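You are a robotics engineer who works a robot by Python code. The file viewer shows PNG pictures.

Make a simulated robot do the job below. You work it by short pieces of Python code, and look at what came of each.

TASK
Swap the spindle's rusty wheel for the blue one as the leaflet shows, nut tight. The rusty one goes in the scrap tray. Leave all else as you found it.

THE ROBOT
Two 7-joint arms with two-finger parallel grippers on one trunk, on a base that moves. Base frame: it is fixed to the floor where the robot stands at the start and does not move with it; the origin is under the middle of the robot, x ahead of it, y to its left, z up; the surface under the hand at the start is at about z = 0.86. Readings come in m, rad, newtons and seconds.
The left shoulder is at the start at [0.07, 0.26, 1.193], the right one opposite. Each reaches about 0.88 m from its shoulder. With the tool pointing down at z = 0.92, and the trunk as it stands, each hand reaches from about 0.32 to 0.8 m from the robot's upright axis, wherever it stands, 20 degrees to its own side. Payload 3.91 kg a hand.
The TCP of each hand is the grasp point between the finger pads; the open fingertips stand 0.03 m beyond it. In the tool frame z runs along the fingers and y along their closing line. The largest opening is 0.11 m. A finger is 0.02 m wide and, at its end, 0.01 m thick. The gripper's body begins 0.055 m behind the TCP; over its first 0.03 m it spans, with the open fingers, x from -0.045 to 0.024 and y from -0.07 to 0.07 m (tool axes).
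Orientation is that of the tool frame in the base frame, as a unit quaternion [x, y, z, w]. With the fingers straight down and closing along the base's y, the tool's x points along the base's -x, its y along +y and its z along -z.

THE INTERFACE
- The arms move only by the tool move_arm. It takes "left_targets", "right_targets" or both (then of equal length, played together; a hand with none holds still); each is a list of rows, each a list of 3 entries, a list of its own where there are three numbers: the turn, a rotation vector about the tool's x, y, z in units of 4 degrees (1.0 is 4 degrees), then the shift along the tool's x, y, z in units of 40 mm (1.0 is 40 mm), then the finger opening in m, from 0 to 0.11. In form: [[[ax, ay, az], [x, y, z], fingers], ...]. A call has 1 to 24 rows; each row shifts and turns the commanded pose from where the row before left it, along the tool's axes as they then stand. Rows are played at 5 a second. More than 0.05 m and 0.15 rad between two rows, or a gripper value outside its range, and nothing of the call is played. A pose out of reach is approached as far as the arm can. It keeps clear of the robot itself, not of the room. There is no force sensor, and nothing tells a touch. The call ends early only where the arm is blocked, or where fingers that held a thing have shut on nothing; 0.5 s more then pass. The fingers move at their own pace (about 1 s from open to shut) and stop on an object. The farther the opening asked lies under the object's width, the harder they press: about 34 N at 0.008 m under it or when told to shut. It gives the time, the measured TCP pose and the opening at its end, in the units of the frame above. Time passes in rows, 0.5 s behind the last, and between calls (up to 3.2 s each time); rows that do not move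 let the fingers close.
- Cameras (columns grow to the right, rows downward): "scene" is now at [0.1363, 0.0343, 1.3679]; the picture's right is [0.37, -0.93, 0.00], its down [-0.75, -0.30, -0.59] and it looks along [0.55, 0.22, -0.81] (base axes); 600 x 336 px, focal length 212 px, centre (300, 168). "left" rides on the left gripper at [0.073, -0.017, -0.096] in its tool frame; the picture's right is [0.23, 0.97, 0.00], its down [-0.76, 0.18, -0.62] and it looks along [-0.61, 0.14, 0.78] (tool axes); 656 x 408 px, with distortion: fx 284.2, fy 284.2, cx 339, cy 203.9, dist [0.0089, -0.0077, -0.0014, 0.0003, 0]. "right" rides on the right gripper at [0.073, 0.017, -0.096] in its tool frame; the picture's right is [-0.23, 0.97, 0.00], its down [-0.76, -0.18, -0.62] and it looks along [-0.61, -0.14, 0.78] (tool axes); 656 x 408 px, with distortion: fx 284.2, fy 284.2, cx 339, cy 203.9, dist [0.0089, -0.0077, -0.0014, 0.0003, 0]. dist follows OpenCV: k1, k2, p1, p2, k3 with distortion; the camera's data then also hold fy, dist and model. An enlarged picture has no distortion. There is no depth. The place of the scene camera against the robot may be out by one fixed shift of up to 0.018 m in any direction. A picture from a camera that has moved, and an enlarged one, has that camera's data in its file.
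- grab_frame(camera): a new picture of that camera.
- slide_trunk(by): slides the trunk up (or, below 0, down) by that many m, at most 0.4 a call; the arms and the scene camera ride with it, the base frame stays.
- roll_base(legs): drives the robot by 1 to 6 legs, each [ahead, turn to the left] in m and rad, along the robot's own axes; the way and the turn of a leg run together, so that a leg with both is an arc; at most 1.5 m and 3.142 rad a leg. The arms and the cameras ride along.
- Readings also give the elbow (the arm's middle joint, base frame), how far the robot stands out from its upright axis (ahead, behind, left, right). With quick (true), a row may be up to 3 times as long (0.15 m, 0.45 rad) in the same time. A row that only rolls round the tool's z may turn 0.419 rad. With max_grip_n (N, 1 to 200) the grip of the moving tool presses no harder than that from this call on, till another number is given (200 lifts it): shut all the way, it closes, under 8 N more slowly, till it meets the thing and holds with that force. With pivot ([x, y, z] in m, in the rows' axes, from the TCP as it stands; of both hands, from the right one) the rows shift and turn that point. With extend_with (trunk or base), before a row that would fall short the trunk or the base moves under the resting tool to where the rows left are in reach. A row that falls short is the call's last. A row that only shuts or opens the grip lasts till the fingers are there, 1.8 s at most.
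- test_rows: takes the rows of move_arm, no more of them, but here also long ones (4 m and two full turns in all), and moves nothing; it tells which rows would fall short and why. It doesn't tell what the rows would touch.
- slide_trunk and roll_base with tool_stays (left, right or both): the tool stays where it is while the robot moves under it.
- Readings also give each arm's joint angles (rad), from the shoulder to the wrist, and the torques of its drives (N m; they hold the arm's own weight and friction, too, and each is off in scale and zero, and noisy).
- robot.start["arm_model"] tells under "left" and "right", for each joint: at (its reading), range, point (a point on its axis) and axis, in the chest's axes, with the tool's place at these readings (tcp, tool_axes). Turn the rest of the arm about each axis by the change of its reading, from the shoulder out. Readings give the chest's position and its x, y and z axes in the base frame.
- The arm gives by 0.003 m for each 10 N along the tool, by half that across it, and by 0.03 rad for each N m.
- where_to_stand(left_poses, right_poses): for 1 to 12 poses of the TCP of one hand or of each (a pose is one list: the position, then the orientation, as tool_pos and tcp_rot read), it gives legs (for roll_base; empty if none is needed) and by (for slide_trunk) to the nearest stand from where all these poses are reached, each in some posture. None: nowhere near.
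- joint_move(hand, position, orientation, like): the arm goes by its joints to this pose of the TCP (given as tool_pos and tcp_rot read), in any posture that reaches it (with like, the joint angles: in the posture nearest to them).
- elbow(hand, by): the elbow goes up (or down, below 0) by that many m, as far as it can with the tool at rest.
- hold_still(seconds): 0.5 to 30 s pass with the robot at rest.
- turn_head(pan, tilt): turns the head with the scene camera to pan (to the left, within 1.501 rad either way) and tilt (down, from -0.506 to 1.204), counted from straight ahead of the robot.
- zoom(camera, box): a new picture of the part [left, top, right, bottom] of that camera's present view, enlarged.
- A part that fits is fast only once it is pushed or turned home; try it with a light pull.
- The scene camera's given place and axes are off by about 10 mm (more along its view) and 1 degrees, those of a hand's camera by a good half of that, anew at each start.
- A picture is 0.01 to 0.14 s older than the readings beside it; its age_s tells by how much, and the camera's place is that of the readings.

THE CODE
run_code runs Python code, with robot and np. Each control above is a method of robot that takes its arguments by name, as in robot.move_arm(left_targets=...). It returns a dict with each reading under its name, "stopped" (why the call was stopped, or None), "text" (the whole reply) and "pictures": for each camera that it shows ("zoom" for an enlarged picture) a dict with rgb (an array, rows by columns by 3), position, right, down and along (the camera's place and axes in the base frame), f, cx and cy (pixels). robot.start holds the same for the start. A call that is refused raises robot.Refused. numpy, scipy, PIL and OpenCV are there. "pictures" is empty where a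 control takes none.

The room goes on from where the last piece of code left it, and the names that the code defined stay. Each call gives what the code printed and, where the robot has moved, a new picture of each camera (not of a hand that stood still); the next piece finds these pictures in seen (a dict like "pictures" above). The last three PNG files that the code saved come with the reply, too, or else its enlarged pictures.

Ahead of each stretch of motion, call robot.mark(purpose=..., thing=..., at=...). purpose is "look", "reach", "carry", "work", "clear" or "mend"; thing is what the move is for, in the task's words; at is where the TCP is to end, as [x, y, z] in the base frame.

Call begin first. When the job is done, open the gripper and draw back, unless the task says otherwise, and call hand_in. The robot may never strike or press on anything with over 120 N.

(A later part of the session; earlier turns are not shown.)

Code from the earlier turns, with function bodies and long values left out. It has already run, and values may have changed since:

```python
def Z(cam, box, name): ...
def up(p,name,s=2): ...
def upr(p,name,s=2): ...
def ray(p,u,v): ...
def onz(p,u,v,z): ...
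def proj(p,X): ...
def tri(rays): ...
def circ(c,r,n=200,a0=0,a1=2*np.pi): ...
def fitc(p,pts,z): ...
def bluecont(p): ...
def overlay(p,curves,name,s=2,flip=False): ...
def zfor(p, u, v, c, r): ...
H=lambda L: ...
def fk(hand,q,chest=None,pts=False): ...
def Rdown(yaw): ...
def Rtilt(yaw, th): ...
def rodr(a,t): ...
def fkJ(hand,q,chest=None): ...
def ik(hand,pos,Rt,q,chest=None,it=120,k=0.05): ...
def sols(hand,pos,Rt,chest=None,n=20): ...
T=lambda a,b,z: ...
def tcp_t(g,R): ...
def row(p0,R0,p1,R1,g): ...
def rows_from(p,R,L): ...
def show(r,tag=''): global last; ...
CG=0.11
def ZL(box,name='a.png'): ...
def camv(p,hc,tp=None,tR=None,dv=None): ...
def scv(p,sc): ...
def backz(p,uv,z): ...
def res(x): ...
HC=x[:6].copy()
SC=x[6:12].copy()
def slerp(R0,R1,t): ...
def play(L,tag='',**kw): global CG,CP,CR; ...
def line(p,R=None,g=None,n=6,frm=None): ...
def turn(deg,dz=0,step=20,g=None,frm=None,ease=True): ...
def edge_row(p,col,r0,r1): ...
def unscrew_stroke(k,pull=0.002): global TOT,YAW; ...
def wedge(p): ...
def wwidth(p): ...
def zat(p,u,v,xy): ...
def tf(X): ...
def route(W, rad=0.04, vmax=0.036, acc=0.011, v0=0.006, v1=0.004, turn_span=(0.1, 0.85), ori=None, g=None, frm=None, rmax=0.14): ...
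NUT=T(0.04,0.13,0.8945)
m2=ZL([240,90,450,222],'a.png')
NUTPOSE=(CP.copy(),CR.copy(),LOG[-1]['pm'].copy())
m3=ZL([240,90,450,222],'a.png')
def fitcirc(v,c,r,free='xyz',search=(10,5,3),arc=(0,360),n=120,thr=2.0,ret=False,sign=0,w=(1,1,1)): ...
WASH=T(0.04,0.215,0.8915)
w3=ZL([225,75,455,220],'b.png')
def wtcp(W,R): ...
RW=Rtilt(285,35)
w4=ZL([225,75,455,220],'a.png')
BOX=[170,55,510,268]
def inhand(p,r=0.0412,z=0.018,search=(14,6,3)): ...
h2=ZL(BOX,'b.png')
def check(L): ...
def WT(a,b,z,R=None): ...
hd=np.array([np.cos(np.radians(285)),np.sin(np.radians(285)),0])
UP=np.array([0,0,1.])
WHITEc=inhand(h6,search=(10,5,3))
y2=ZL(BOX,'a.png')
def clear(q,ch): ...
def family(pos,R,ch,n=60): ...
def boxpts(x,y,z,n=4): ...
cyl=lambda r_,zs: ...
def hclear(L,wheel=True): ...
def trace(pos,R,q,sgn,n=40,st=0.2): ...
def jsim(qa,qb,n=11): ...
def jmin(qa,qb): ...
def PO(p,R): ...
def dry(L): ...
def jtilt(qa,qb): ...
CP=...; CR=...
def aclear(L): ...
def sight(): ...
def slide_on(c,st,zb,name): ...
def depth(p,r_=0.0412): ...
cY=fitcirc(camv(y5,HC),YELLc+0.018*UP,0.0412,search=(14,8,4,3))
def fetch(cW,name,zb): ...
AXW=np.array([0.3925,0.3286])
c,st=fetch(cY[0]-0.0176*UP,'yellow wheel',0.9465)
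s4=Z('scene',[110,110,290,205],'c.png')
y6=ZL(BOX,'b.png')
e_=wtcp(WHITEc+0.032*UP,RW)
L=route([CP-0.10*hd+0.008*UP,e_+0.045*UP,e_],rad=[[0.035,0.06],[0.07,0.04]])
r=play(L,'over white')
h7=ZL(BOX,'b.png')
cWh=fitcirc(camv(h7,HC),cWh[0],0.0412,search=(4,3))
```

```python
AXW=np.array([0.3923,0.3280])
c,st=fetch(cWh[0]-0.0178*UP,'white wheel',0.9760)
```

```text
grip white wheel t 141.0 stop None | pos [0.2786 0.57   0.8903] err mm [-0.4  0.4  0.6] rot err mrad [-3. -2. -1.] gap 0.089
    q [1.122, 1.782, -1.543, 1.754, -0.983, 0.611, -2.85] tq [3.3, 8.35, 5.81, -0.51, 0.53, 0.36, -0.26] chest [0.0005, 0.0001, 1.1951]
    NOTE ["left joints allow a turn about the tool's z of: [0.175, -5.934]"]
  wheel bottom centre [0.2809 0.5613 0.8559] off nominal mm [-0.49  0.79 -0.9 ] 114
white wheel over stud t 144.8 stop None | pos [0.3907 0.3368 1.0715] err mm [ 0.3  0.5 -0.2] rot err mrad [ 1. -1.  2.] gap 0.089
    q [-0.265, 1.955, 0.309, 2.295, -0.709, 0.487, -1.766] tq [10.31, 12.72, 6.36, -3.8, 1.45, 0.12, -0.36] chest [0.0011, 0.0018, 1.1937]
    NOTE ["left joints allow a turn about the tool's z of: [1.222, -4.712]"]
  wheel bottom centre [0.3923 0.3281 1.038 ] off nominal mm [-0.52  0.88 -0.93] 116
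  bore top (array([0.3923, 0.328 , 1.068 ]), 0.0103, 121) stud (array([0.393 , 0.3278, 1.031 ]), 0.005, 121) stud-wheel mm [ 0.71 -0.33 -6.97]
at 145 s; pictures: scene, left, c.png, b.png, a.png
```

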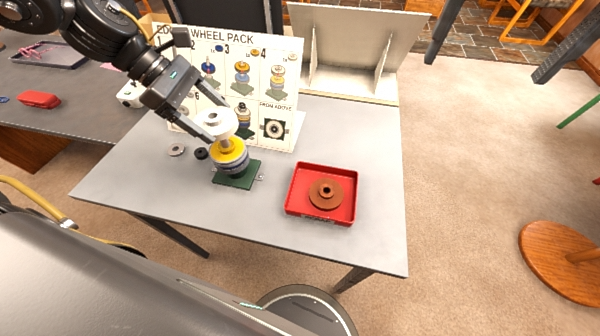

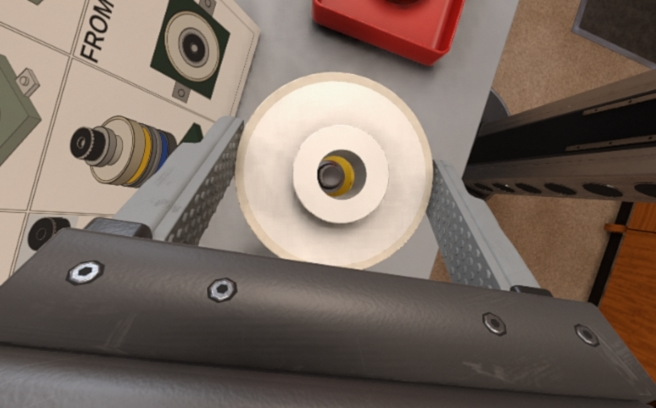

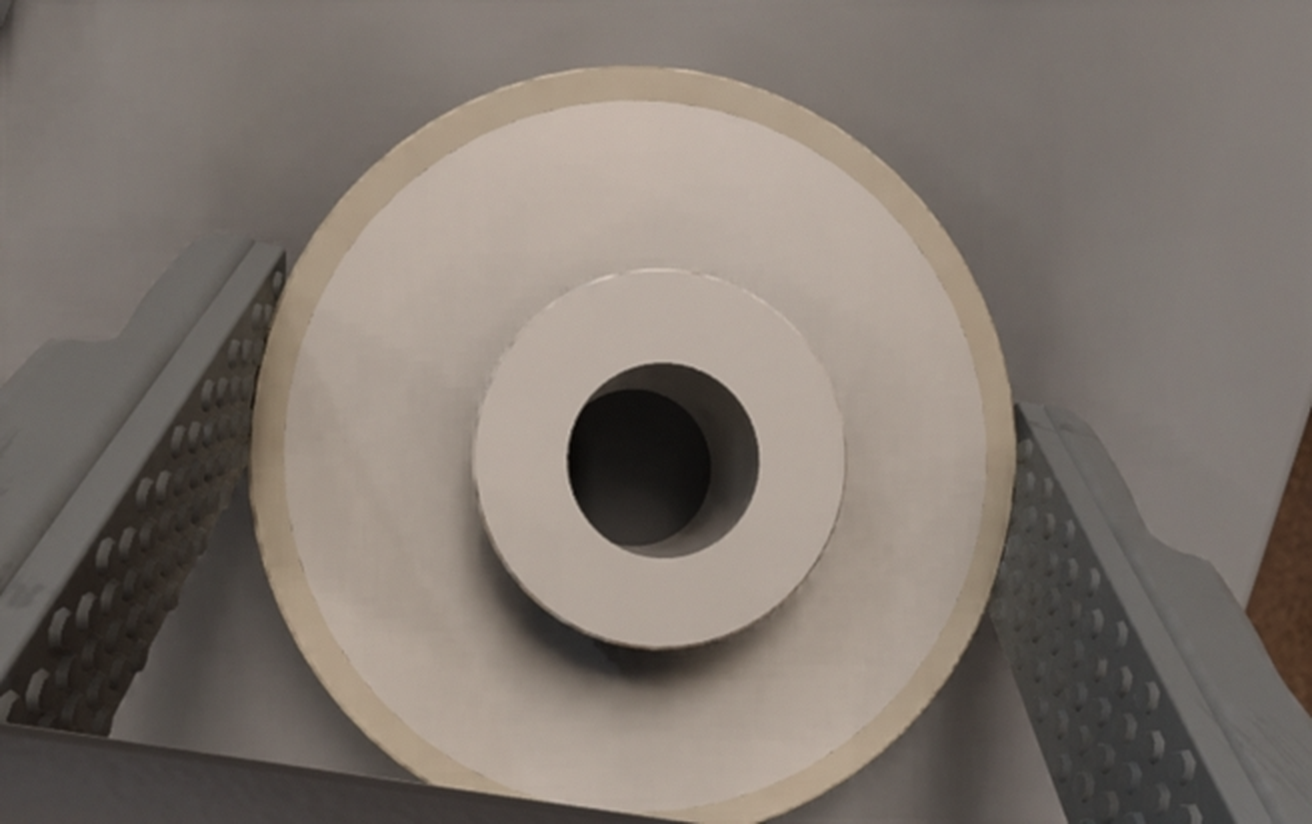

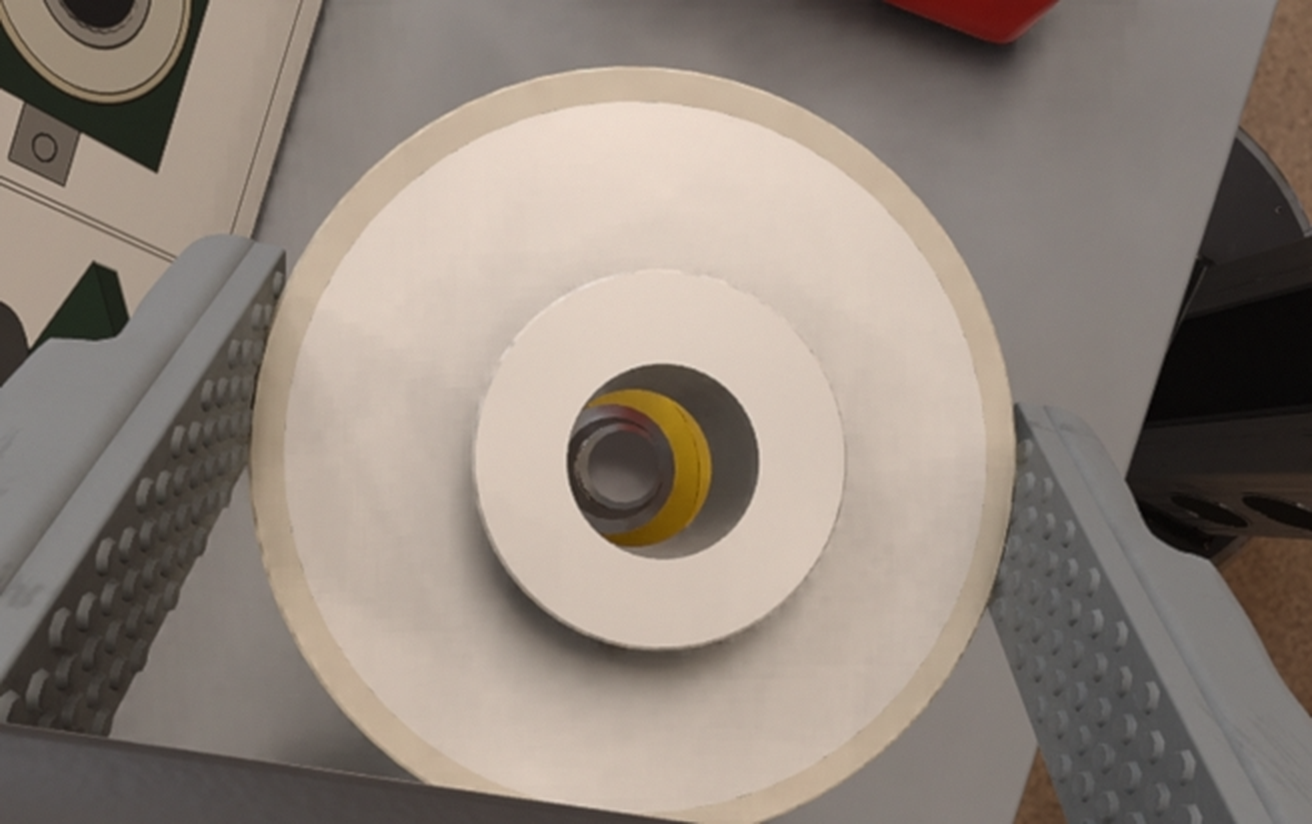

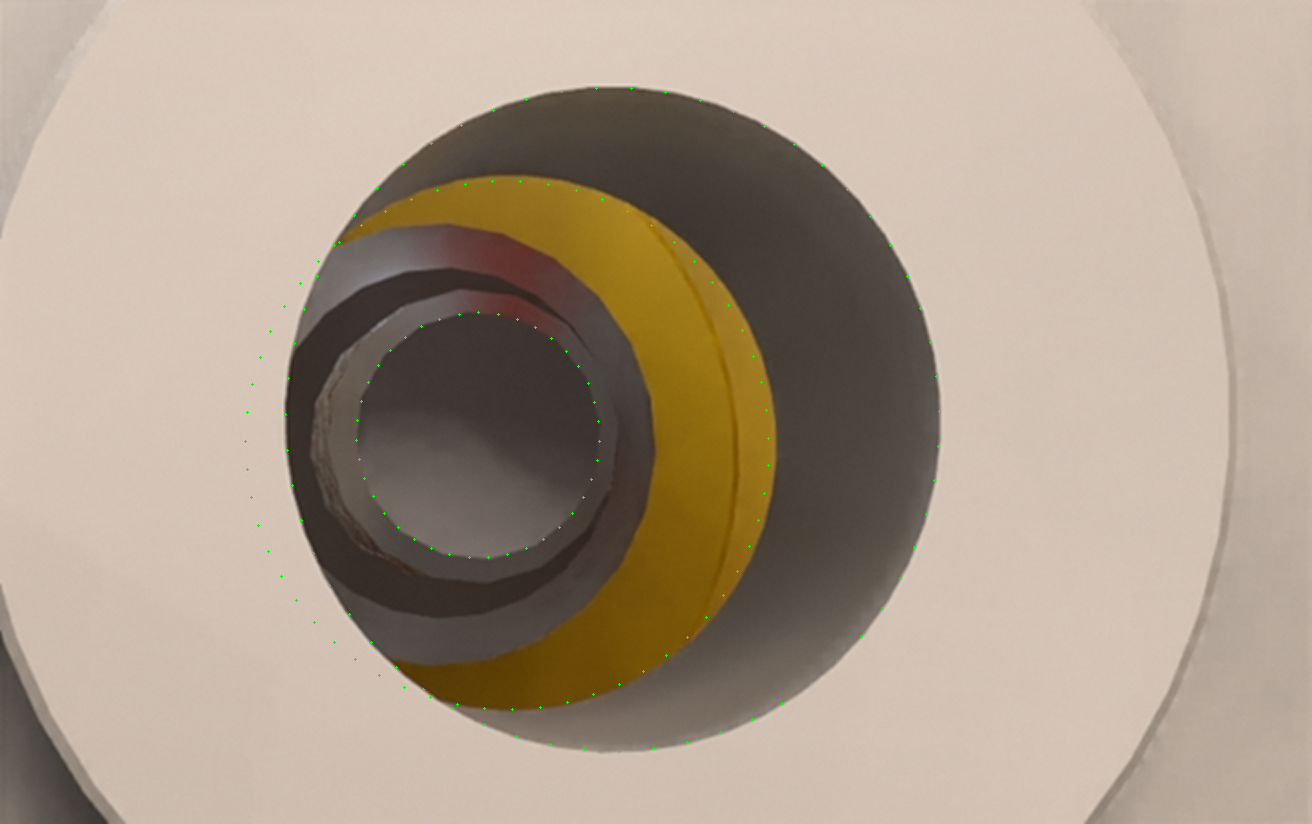

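```python
r=slide_on(c,st,0.9752,'white')
h8=ZL(BOX,'b.png');depth(h8);depth(h2)
WASHc=fitcirc(camv(w4,HC),WASH*[1,1,0]+[0,0,0.869],0.025)[0];NUTc=fitcirc(camv(m3,HC),NUT*[1,1,0]+[0,0,0.877],0.0184,search=(12,6,3));print(WASHc,NUTc)
s4=Z('scene',[150,110,290,195],'c.png');overlay(scv(s4,SC),[circ(WASHc,0.025,40)],'c.png')
```

```text
white entered t 146.2 stop None | pos [0.3916 0.3364 1.0376] err mm [0.5 0.4 0.8] rot err mrad [ 1. -1.  2.] gap 0.089
    q [-0.365, 1.944, 0.29, 2.297, -0.663, 0.403, -1.819] tq [10.73, 12.33, 6.45, -3.68, 1.45, -0.04, -0.35] chest [0.0011, 0.0015, 1.1937]
    NOTE ["left joints allow a turn about the tool's z of: [1.047, -4.712]"]
white seated t 147.5 stop None | pos [0.3912 0.3366 1.0106] err mm [0.1 0.6 1.6] rot err mrad [ 1. -2.  0.] gap 0.089
    q [-0.454, 1.939, 0.279, 2.293, -0.618, 0.339, -1.866] tq [10.5, 11.68, 5.95, -1.88, 1.49, 0.11, -0.35] chest [0.0008, 0.0014, 1.1937]
    NOTE ["left joints allow a turn about the tool's z of: [1.047, -4.712]"]
  wheel bottom centre [0.393  0.3277 0.9752] off nominal mm [-0.51  0.86 -0.92] 116
  wheel bottom centre [0.393  0.3277 0.9752] off nominal mm [-0.52  0.86 -0.92] 116
  stud top above wheel bottom 54.9 mm (array([0.3927, 0.3281, 1.0301]), 0.005, 121)
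  wheel bottom centre [0.3928 0.3289 0.9778] off nominal mm [-0.24 -0.12  0.78] 114
  stud top above wheel bottom 54.9 mm (array([0.3924, 0.3288, 1.0326]), 0.005, 120)
[0.396  0.5483 0.8671] (array([0.4109, 0.4639, 0.8801]), 0.0184, 80)
at 148 s; pictures: scene, left, b.png, c.png
```

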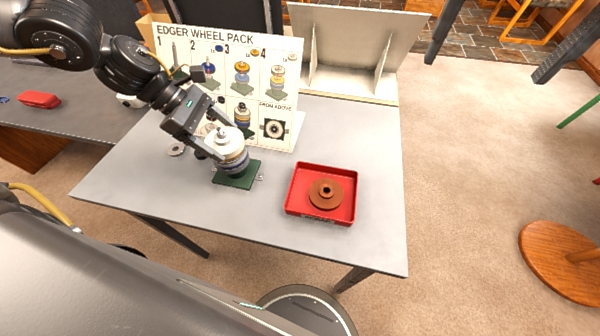

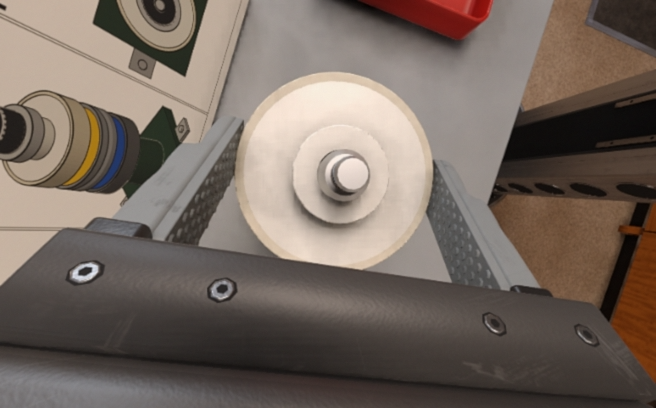

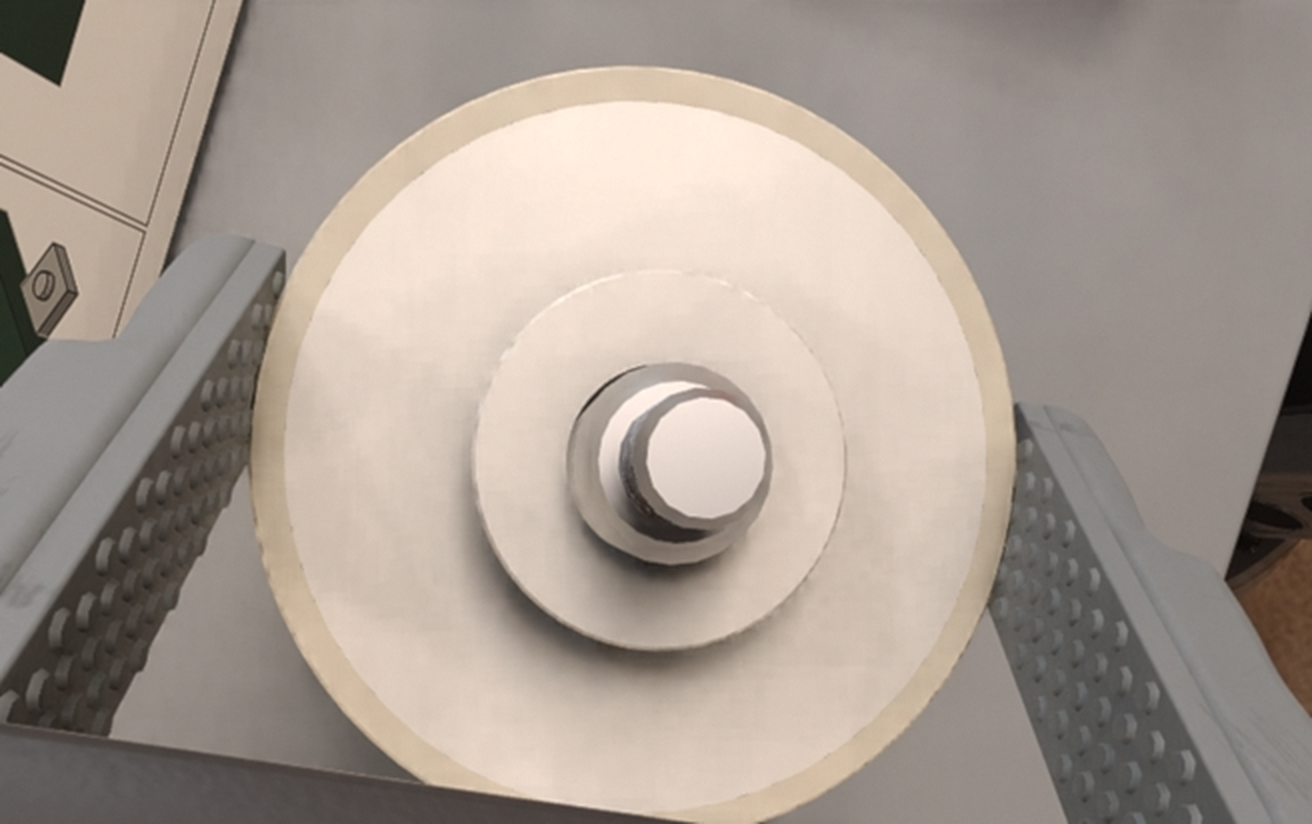

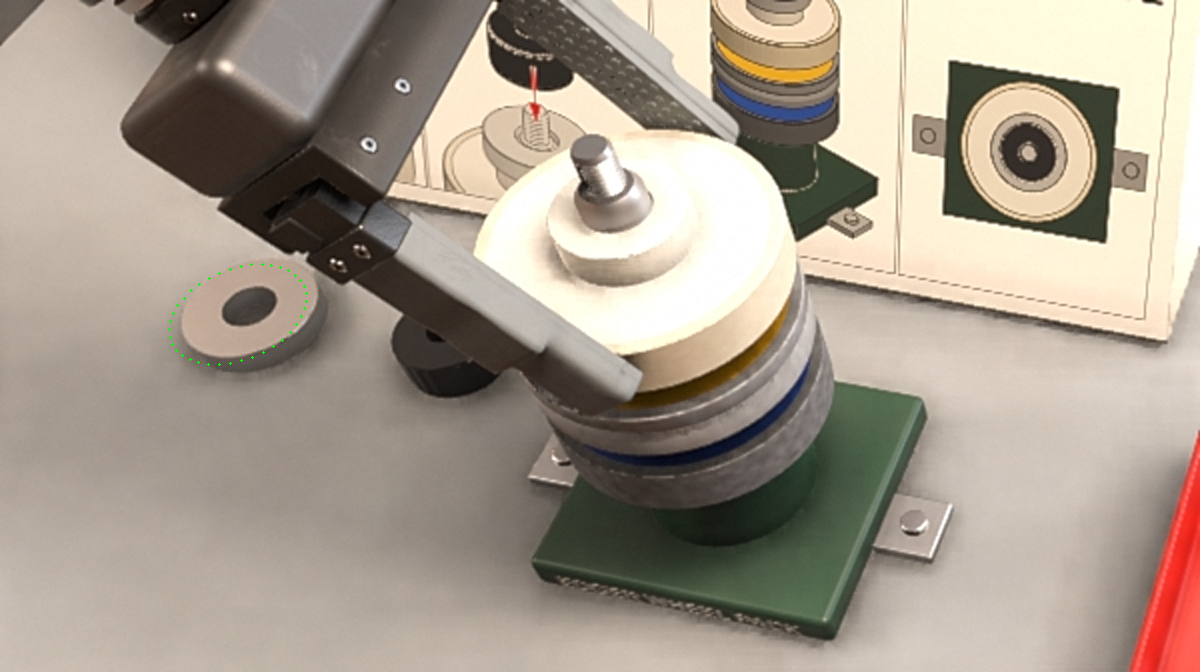

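```python
robot.mark(purpose='clear',thing='white wheel',at=CP.tolist())
r=play([(CP,CR,0.11)],'white released')
R1=Rdown(285);e_=np.r_[WASHc[:2],0.912]
L=route([CP-0.075*hd+0.04*UP,np.r_[WASHc[:2],1.02],e_],rad=[[0.035,0.05],[0.07,0.08]],ori=lambda t:slerp(RW,R1,t),turn_span=(0.2,0.85),g=lambda t:0.11 if t<0.28 else 0.066,vmax=0.032)
print(len(L));check(L)
robot.mark(purpose='reach',thing='washer',at=np.r_[WASHc[:2],0.89].tolist())
r=play(L+[L[-1]],'over washer')
WB=[225,75,455,220]
w5=ZL(WB,'b.png');cW=fitcirc(camv(w5,HC),WASHc,0.025,search=(14,8,4,3));print(cW)
overlay(camv(w5,HC),[circ(cW[0],0.025,60)],'b.png')
```

```text
white released t 148.5 stop None | pos [0.3918 0.3354 1.0097] err mm [ 0.7 -0.6  0.7] rot err mrad [ 1. -2.  0.] gap 0.1098
    q [-0.457, 1.937, 0.279, 2.295, -0.616, 0.335, -1.868] tq [9.93, 11.64, 5.67, -1.44, 1.1, 0.1, -0.34] chest [0.0006, 0.0014, 1.1937]
    NOTE ["left joints allow a turn about the tool's z of: [1.047, -4.712]"]
13
over washer t 151.6 stop None | pos [0.3937 0.5469 0.9133] err mm [-2.3 -1.4  1.3] rot err mrad [-0. -0. -1.] gap 0.0659
    q [-0.66, 2.073, 0.11, 1.911, -0.878, 0.182, -2.274] tq [11.43, 11.72, 4.83, -3.09, 0.17, -0.09, -0.35] chest [0.0006, 0.0011, 1.1912]
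    NOTE ["left joints allow a turn about the tool's z of: [0.698, -5.236]"]
(array([0.3971, 0.5491, 0.8645]), 0.025, 115)
at 152 s; pictures: scene, left, b.png
```

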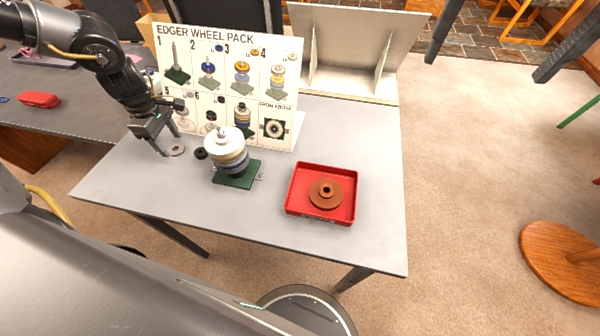

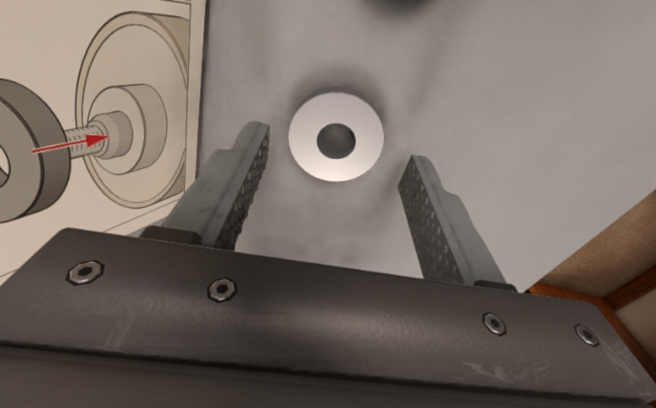

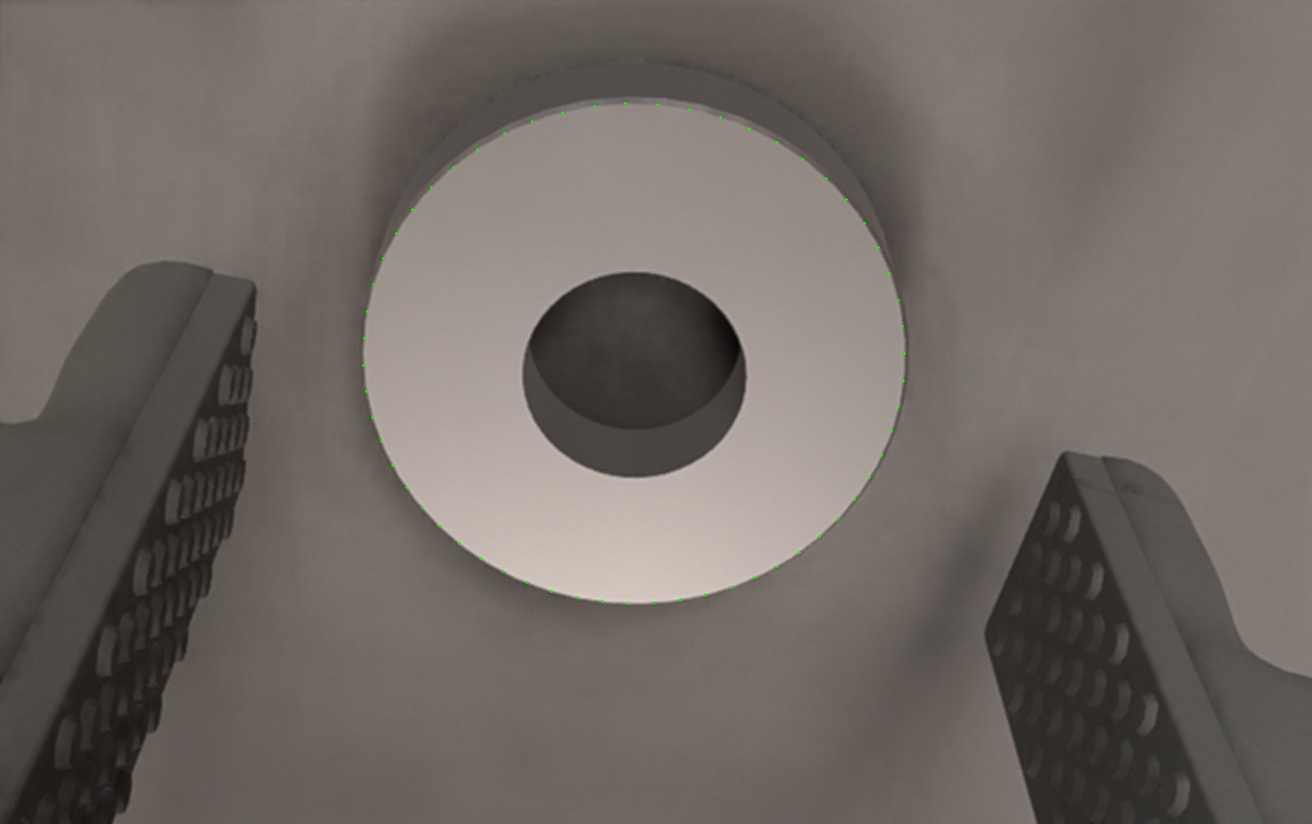

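```python
def washfit(p,g):
    v=camv(p,HC);a=fitcirc(v,g,0.0245,search=(12,6,3));b=fitcirc(v,a[0],0.0103,search=(5,3));print('  washer face',a,'bore',b,'rel tcp',(b[0]-p['tp']));return b[0]
washfit(w3,WASH*[1,1,0]+[0,0,0.869])
cw=washfit(w5,cW[0]+[0,-0.001,0.0028])
tgt=np.r_[cw[:2],max(cw[2]+0.0225,0.8895)];print(tgt)
r=play(line(tgt,n=4)+[(tgt,CR,CG),(tgt,CR,0.0)],'grip washer')
w6=ZL(WB,'a.png');cw=washfit(w6,CP-0.0225*UP);assert 0.047<r['left_finger_gap']<0.051
hw=CP[2]-cw[2]+0.010   # TCP above washer bottom
AXW=np.array([0.3925,0.3280])
L=route([np.r_[CP[:2],1.07],np.r_[AXW,1.062+hw],np.r_[AXW,1.037+hw]],rad=[[0.09,0.09],[0.04,0.02]],ori=lambda t:Rdown(285+84*t),turn_span=(0.2,0.92),vmax=0.032);check(L)
robot.mark(purpose='carry',thing='washer',at=np.r_[AXW,1.006+hw].tolist())
r=play(L+[L[-1]],'washer over stud');YAW=369
w7=ZL([200,25,480,215],'b.png');cw=washfit(w7,CP-0.0225*UP);v=camv(w7,HC)
cwh=fitcirc(v,np.r_[AXW,0.994],0.045);cwi=fitcirc(v,cwh[0],0.0412,search=(4,3));print('white',cwh,cwi)
overlay(v,[circ(cwi[0],0.0412,80),circ(cw,0.0103,40)],'b.png')
s4=Z('scene',[178,100,278,156],'c.png');up(s4,'c.png')
```

```text
washer face (array([0.3971, 0.5473, 0.871 ]), 0.0245, 112) bore (array([0.3967, 0.5481, 0.8694]), 0.0103, 121) rel tcp [-0.0006  0.0009 -0.0221]
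  washer face (array([0.3977, 0.5479, 0.8673]), 0.0245, 111) bore (array([0.3972, 0.5487, 0.8655]), 0.0103, 121) rel tcp [ 0.0012  0.0004 -0.0465]
[0.3972 0.5487 0.8895]
grip washer t 153.8 stop None | pos [0.3962 0.5479 0.8893] err mm [-1.  -0.8 -0.2] rot err mrad [-0. -0. -1.] gap 0.0491
    q [-0.747, 2.072, 0.131, 1.888, -0.827, 0.152, -2.276] tq [12.09, 11.27, 4.47, -2.87, 0.12, -0.11, -0.31] chest [0.0007, 0.001, 1.1912]
    NOTE ["left joints allow a turn about the tool's z of: [0.698, -5.411]"]
  washer face (array([0.3973, 0.5481, 0.8678]), 0.0245, 103) bore (array([0.3969, 0.5489, 0.8662]), 0.0103, 121) rel tcp [-0.0004  0.0002 -0.0233]
washer over stud t 157.8 stop None | pos [0.3921 0.3281 1.0719] err mm [-0.4  0.1  1.6] rot err mrad [-6. -0. -1.] gap 0.0491
    q [-0.543, 2.405, 0.653, 2.328, -1.007, 0.433, -0.04] tq [12.77, 6.55, 4.31, -5.42, 0.13, -0.11, -0.35] chest [0.0008, 0.0004, 1.1934]
    NOTE ["left joints allow a turn about the tool's z of: [2.967, -2.967]"]
  washer face (array([0.3933, 0.328 , 1.0488]), 0.0245, 81) bore (array([0.3928, 0.3278, 1.048 ]), 0.0103, 113) rel tcp [ 0.0003 -0.0002 -0.0223]
white (array([0.3932, 0.3283, 0.9936]), 0.045, 60) (array([0.3928, 0.3282, 0.993 ]), 0.0412, 74)
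at 158 s; pictures: scene, left, a.png, b.png, c.png
```

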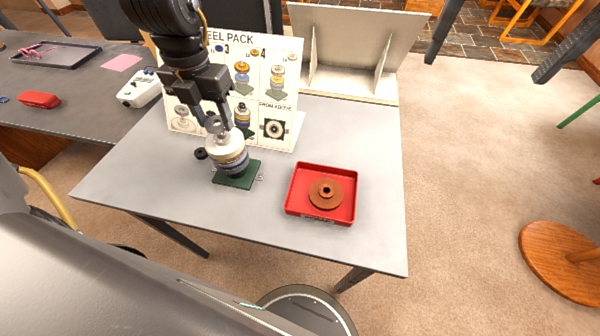

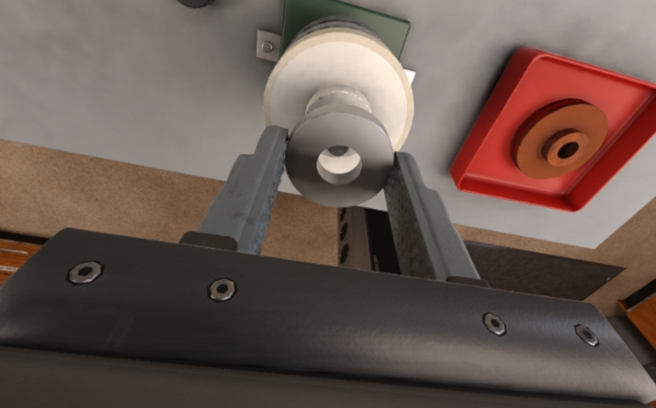

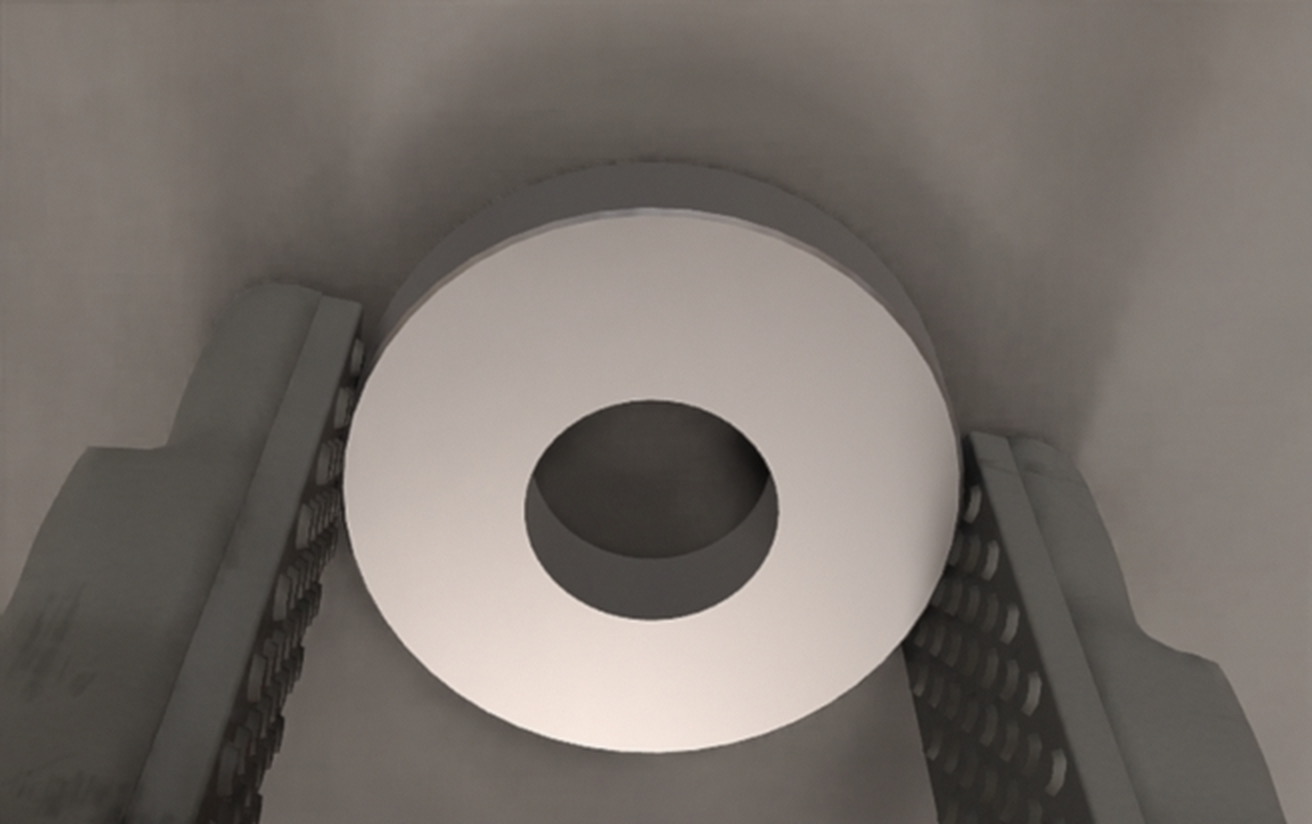

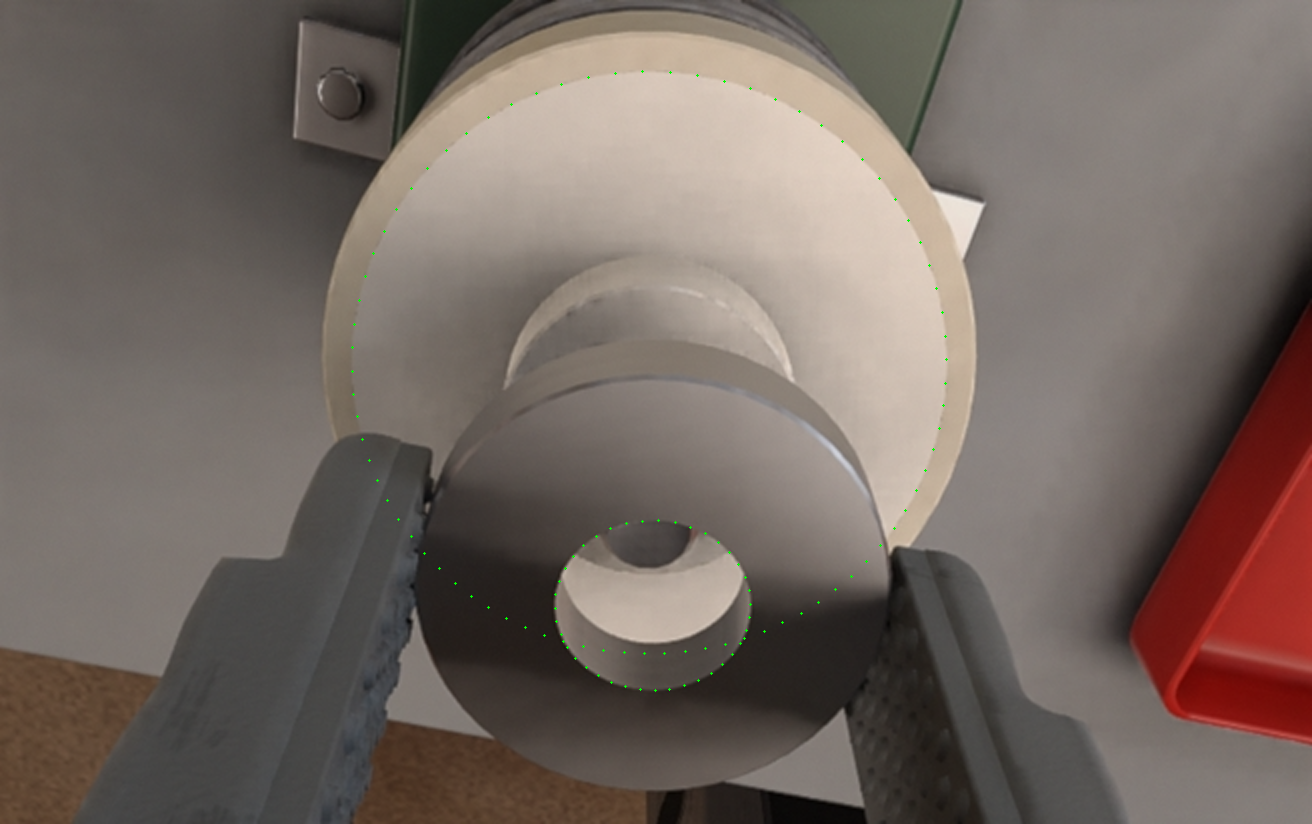

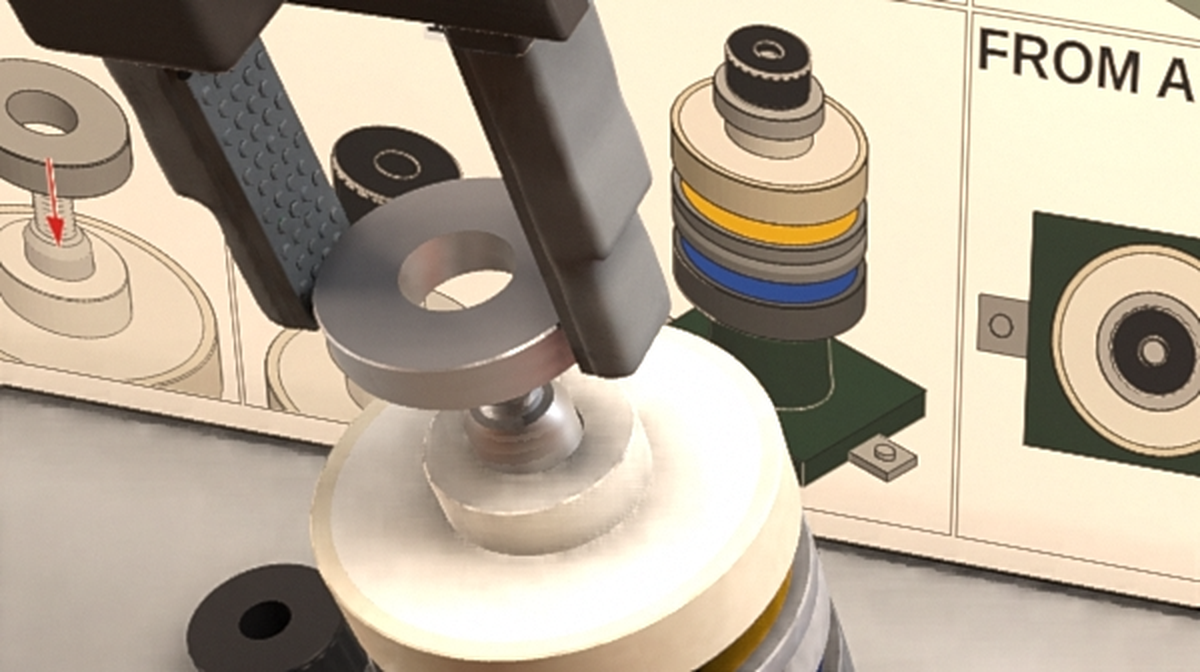

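```python
tgt=CP+[-0.0001,0.0003,-0.0333]
r=play(route([tgt],vmax=0.007,acc=0.004,v0=0.003,v1=0.002),'washer seated')
w8=ZL([200,25,480,215],'b.png');cw=washfit(w8,CP-0.0225*UP);v=camv(w8,HC)
cwh=fitcirc(v,np.r_[AXW,0.994],0.045);cwi=fitcirc(v,cwh[0],0.0412,search=(4,3));print('white',cwh,cwi)
s4=Z('scene',[178,110,278,166],'c.png');up(s4,'c.png')
```

```text
washer seated t 159.3 stop None | pos [0.3921 0.3274 1.0399] err mm [-0.3 -0.9  2.9] rot err mrad [ 0. -2.  1.] gap 0.0492
    q [-0.627, 2.41, 0.632, 2.347, -0.976, 0.326, -0.023] tq [10.63, 6.07, 3.96, -2.89, 0.95, 0.1, -0.3] chest [-0.0007, -0.0004, 1.1935]
    NOTE ["left joints allow a turn about the tool's z of: [2.967, -2.967]"]
  washer face (array([0.394 , 0.3286, 1.0165]), 0.0245, 92) bore (array([0.3923, 0.328 , 1.014 ]), 0.0103, 91) rel tcp [-0.0001 -0.0003 -0.0229]
white (array([0.3933, 0.3283, 0.9923]), 0.045, 86) (array([0.3928, 0.3281, 0.992 ]), 0.0412, 75)
at 159 s; pictures: scene, left, b.png, c.png
```

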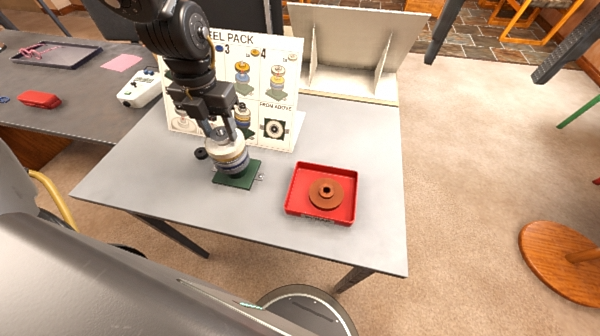

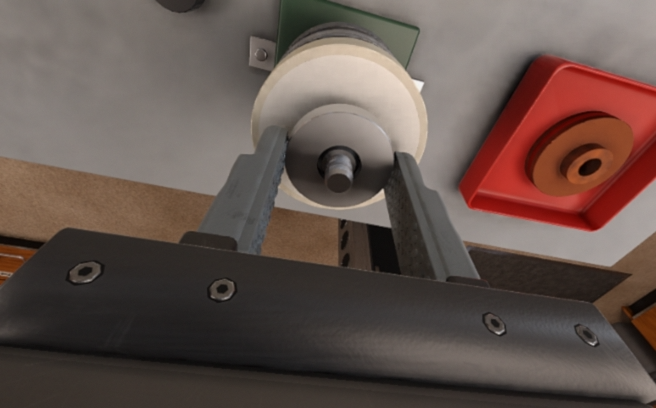

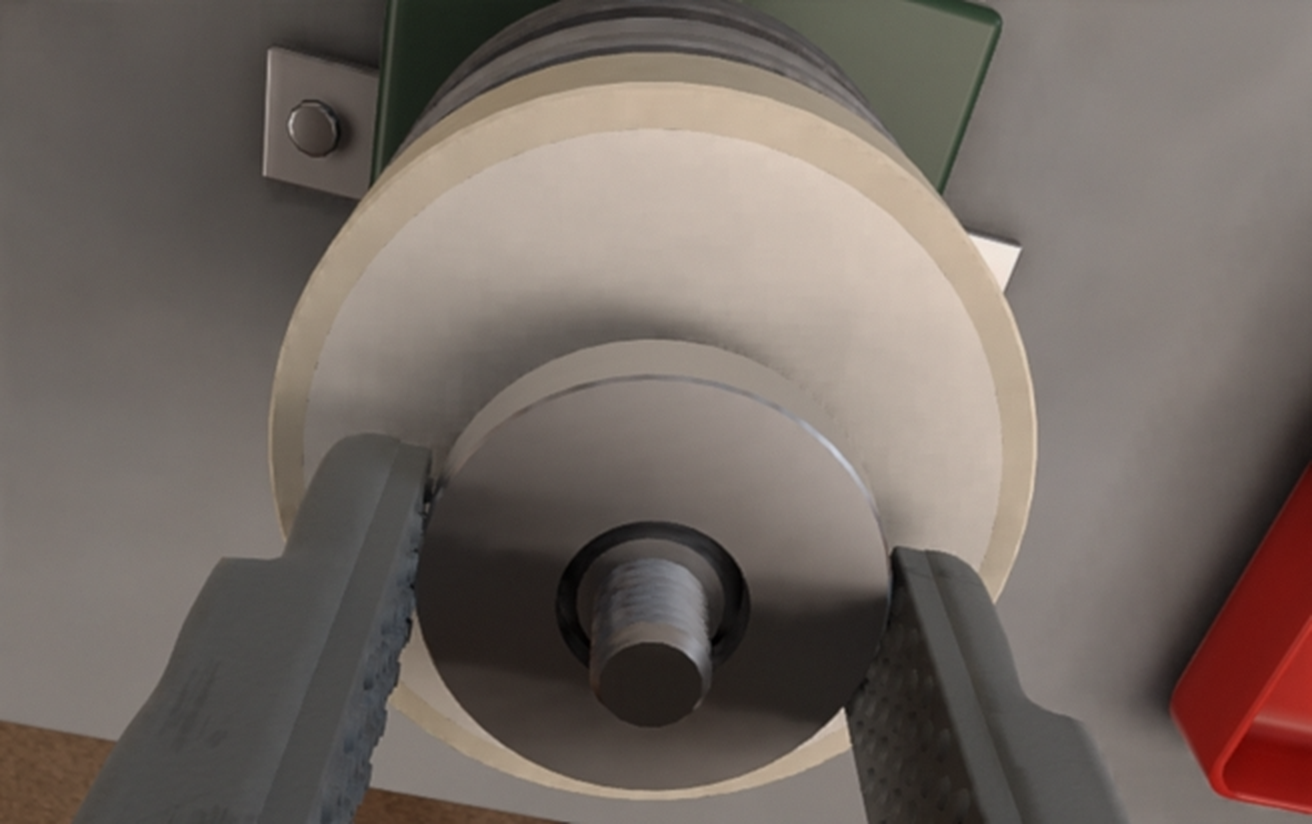

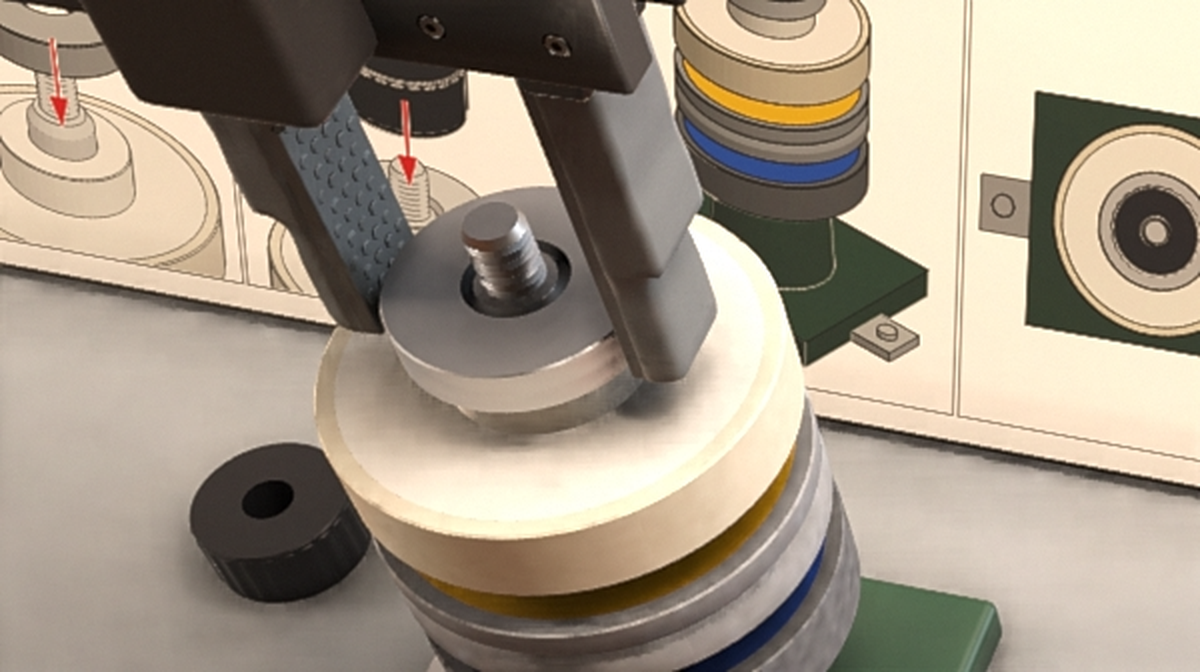

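```python
robot.mark(purpose='clear',thing='washer',at=CP.tolist())
r=play([(CP,CR,0.064)],'washer released')
NP=NUTPOSE[0];e_=np.r_[NP[:2],0.918]
L=route([np.r_[CP[:2],1.10],np.r_[NP[:2],1.095],e_],rad=[[0.025,0.04],[0.05,0.07]],ori=lambda t:Rdown(369+90*t),turn_span=(0.05,0.75),g=lambda t:0.064 if t<0.4 else 0.055)
print(len(L));check(L)
robot.mark(purpose='reach',thing='nut',at=NP.tolist())
r=play(L+[L[-1]],'over nut');YAW=459
NB=[240,90,450,222]
m4=ZL(NB,'b.png')
def nutfit(p,g,pr=True):
    v=camv(p,HC);b=fitcirc(v,g,0.0063,'xy',search=(16,8,3),thr=0.5);a=fitcirc(v,b[0],0.0185,search=(6,3),thr=0.5);b2=fitcirc(v,a[0],0.0063,'xyr',search=(4,3),thr=0.5)
    if pr: print('  nut face',a,'bore',b2,'rel tcp (tool axes)',p['tR'].T@(a[0]-p['tp']))
    return a[0]
nutfit(m2,m2['tp']-0.0165*UP);nutfit(m3,m3['tp']-0.0155*UP)
cn=nutfit(m4,np.r_[NP[:2],0.876]);overlay(camv(m4,HC),[circ(cn,0.0185,60),circ(cn,0.0063,30)],'b.png')
```

```text
washer released t 160.1 stop None | pos [0.3909 0.3273 1.0373] err mm [-1.5 -1.   0.3] rot err mrad [ 0. -2.  1.] gap 0.0644
    q [-0.632, 2.41, 0.632, 2.349, -0.972, 0.319, -0.019] tq [13.41, 6.1, 4.15, -3.55, 0.03, -0.09, -0.33] chest [-0.0002, -0.0003, 1.1933]
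    NOTE ["left joints allow a turn about the tool's z of: [2.967, -2.967]"]
18
over nut t 164.0 stop None | pos [0.4111 0.4625 0.9187] err mm [-0.4 -0.9  0.7] rot err mrad [ 0.  0. -1.] gap 0.055
    q [-0.838, 2.133, 0.412, 2.056, -0.963, 0.105, 1.016] tq [13.24, 8.38, 4.81, -1.56, 0.13, -0.12, -0.35] chest [0.0007, 0.0003, 1.1918]
    NOTE ["left joints allow a turn about the tool's z of: [4.014, -1.92]"]
  nut face (array([0.4116, 0.4626, 0.8775]), 0.0185, 94) bore (array([0.4116, 0.4627, 0.8775]), 0.00625, 121) rel tcp (tool axes) [-0.0008  0.      0.017 ]
  nut face (array([0.4115, 0.4625, 0.8783]), 0.0185, 86) bore (array([0.4115, 0.4626, 0.8783]), 0.00624, 121) rel tcp (tool axes) [-0.0008 -0.0001  0.0152]
  nut face (array([0.4107, 0.4619, 0.8776]), 0.0185, 89) bore (array([0.4107, 0.462 , 0.8776]), 0.00621, 121) rel tcp (tool axes) [-0.0014 -0.001   0.0404]
at 164 s; pictures: scene, left, b.png
```

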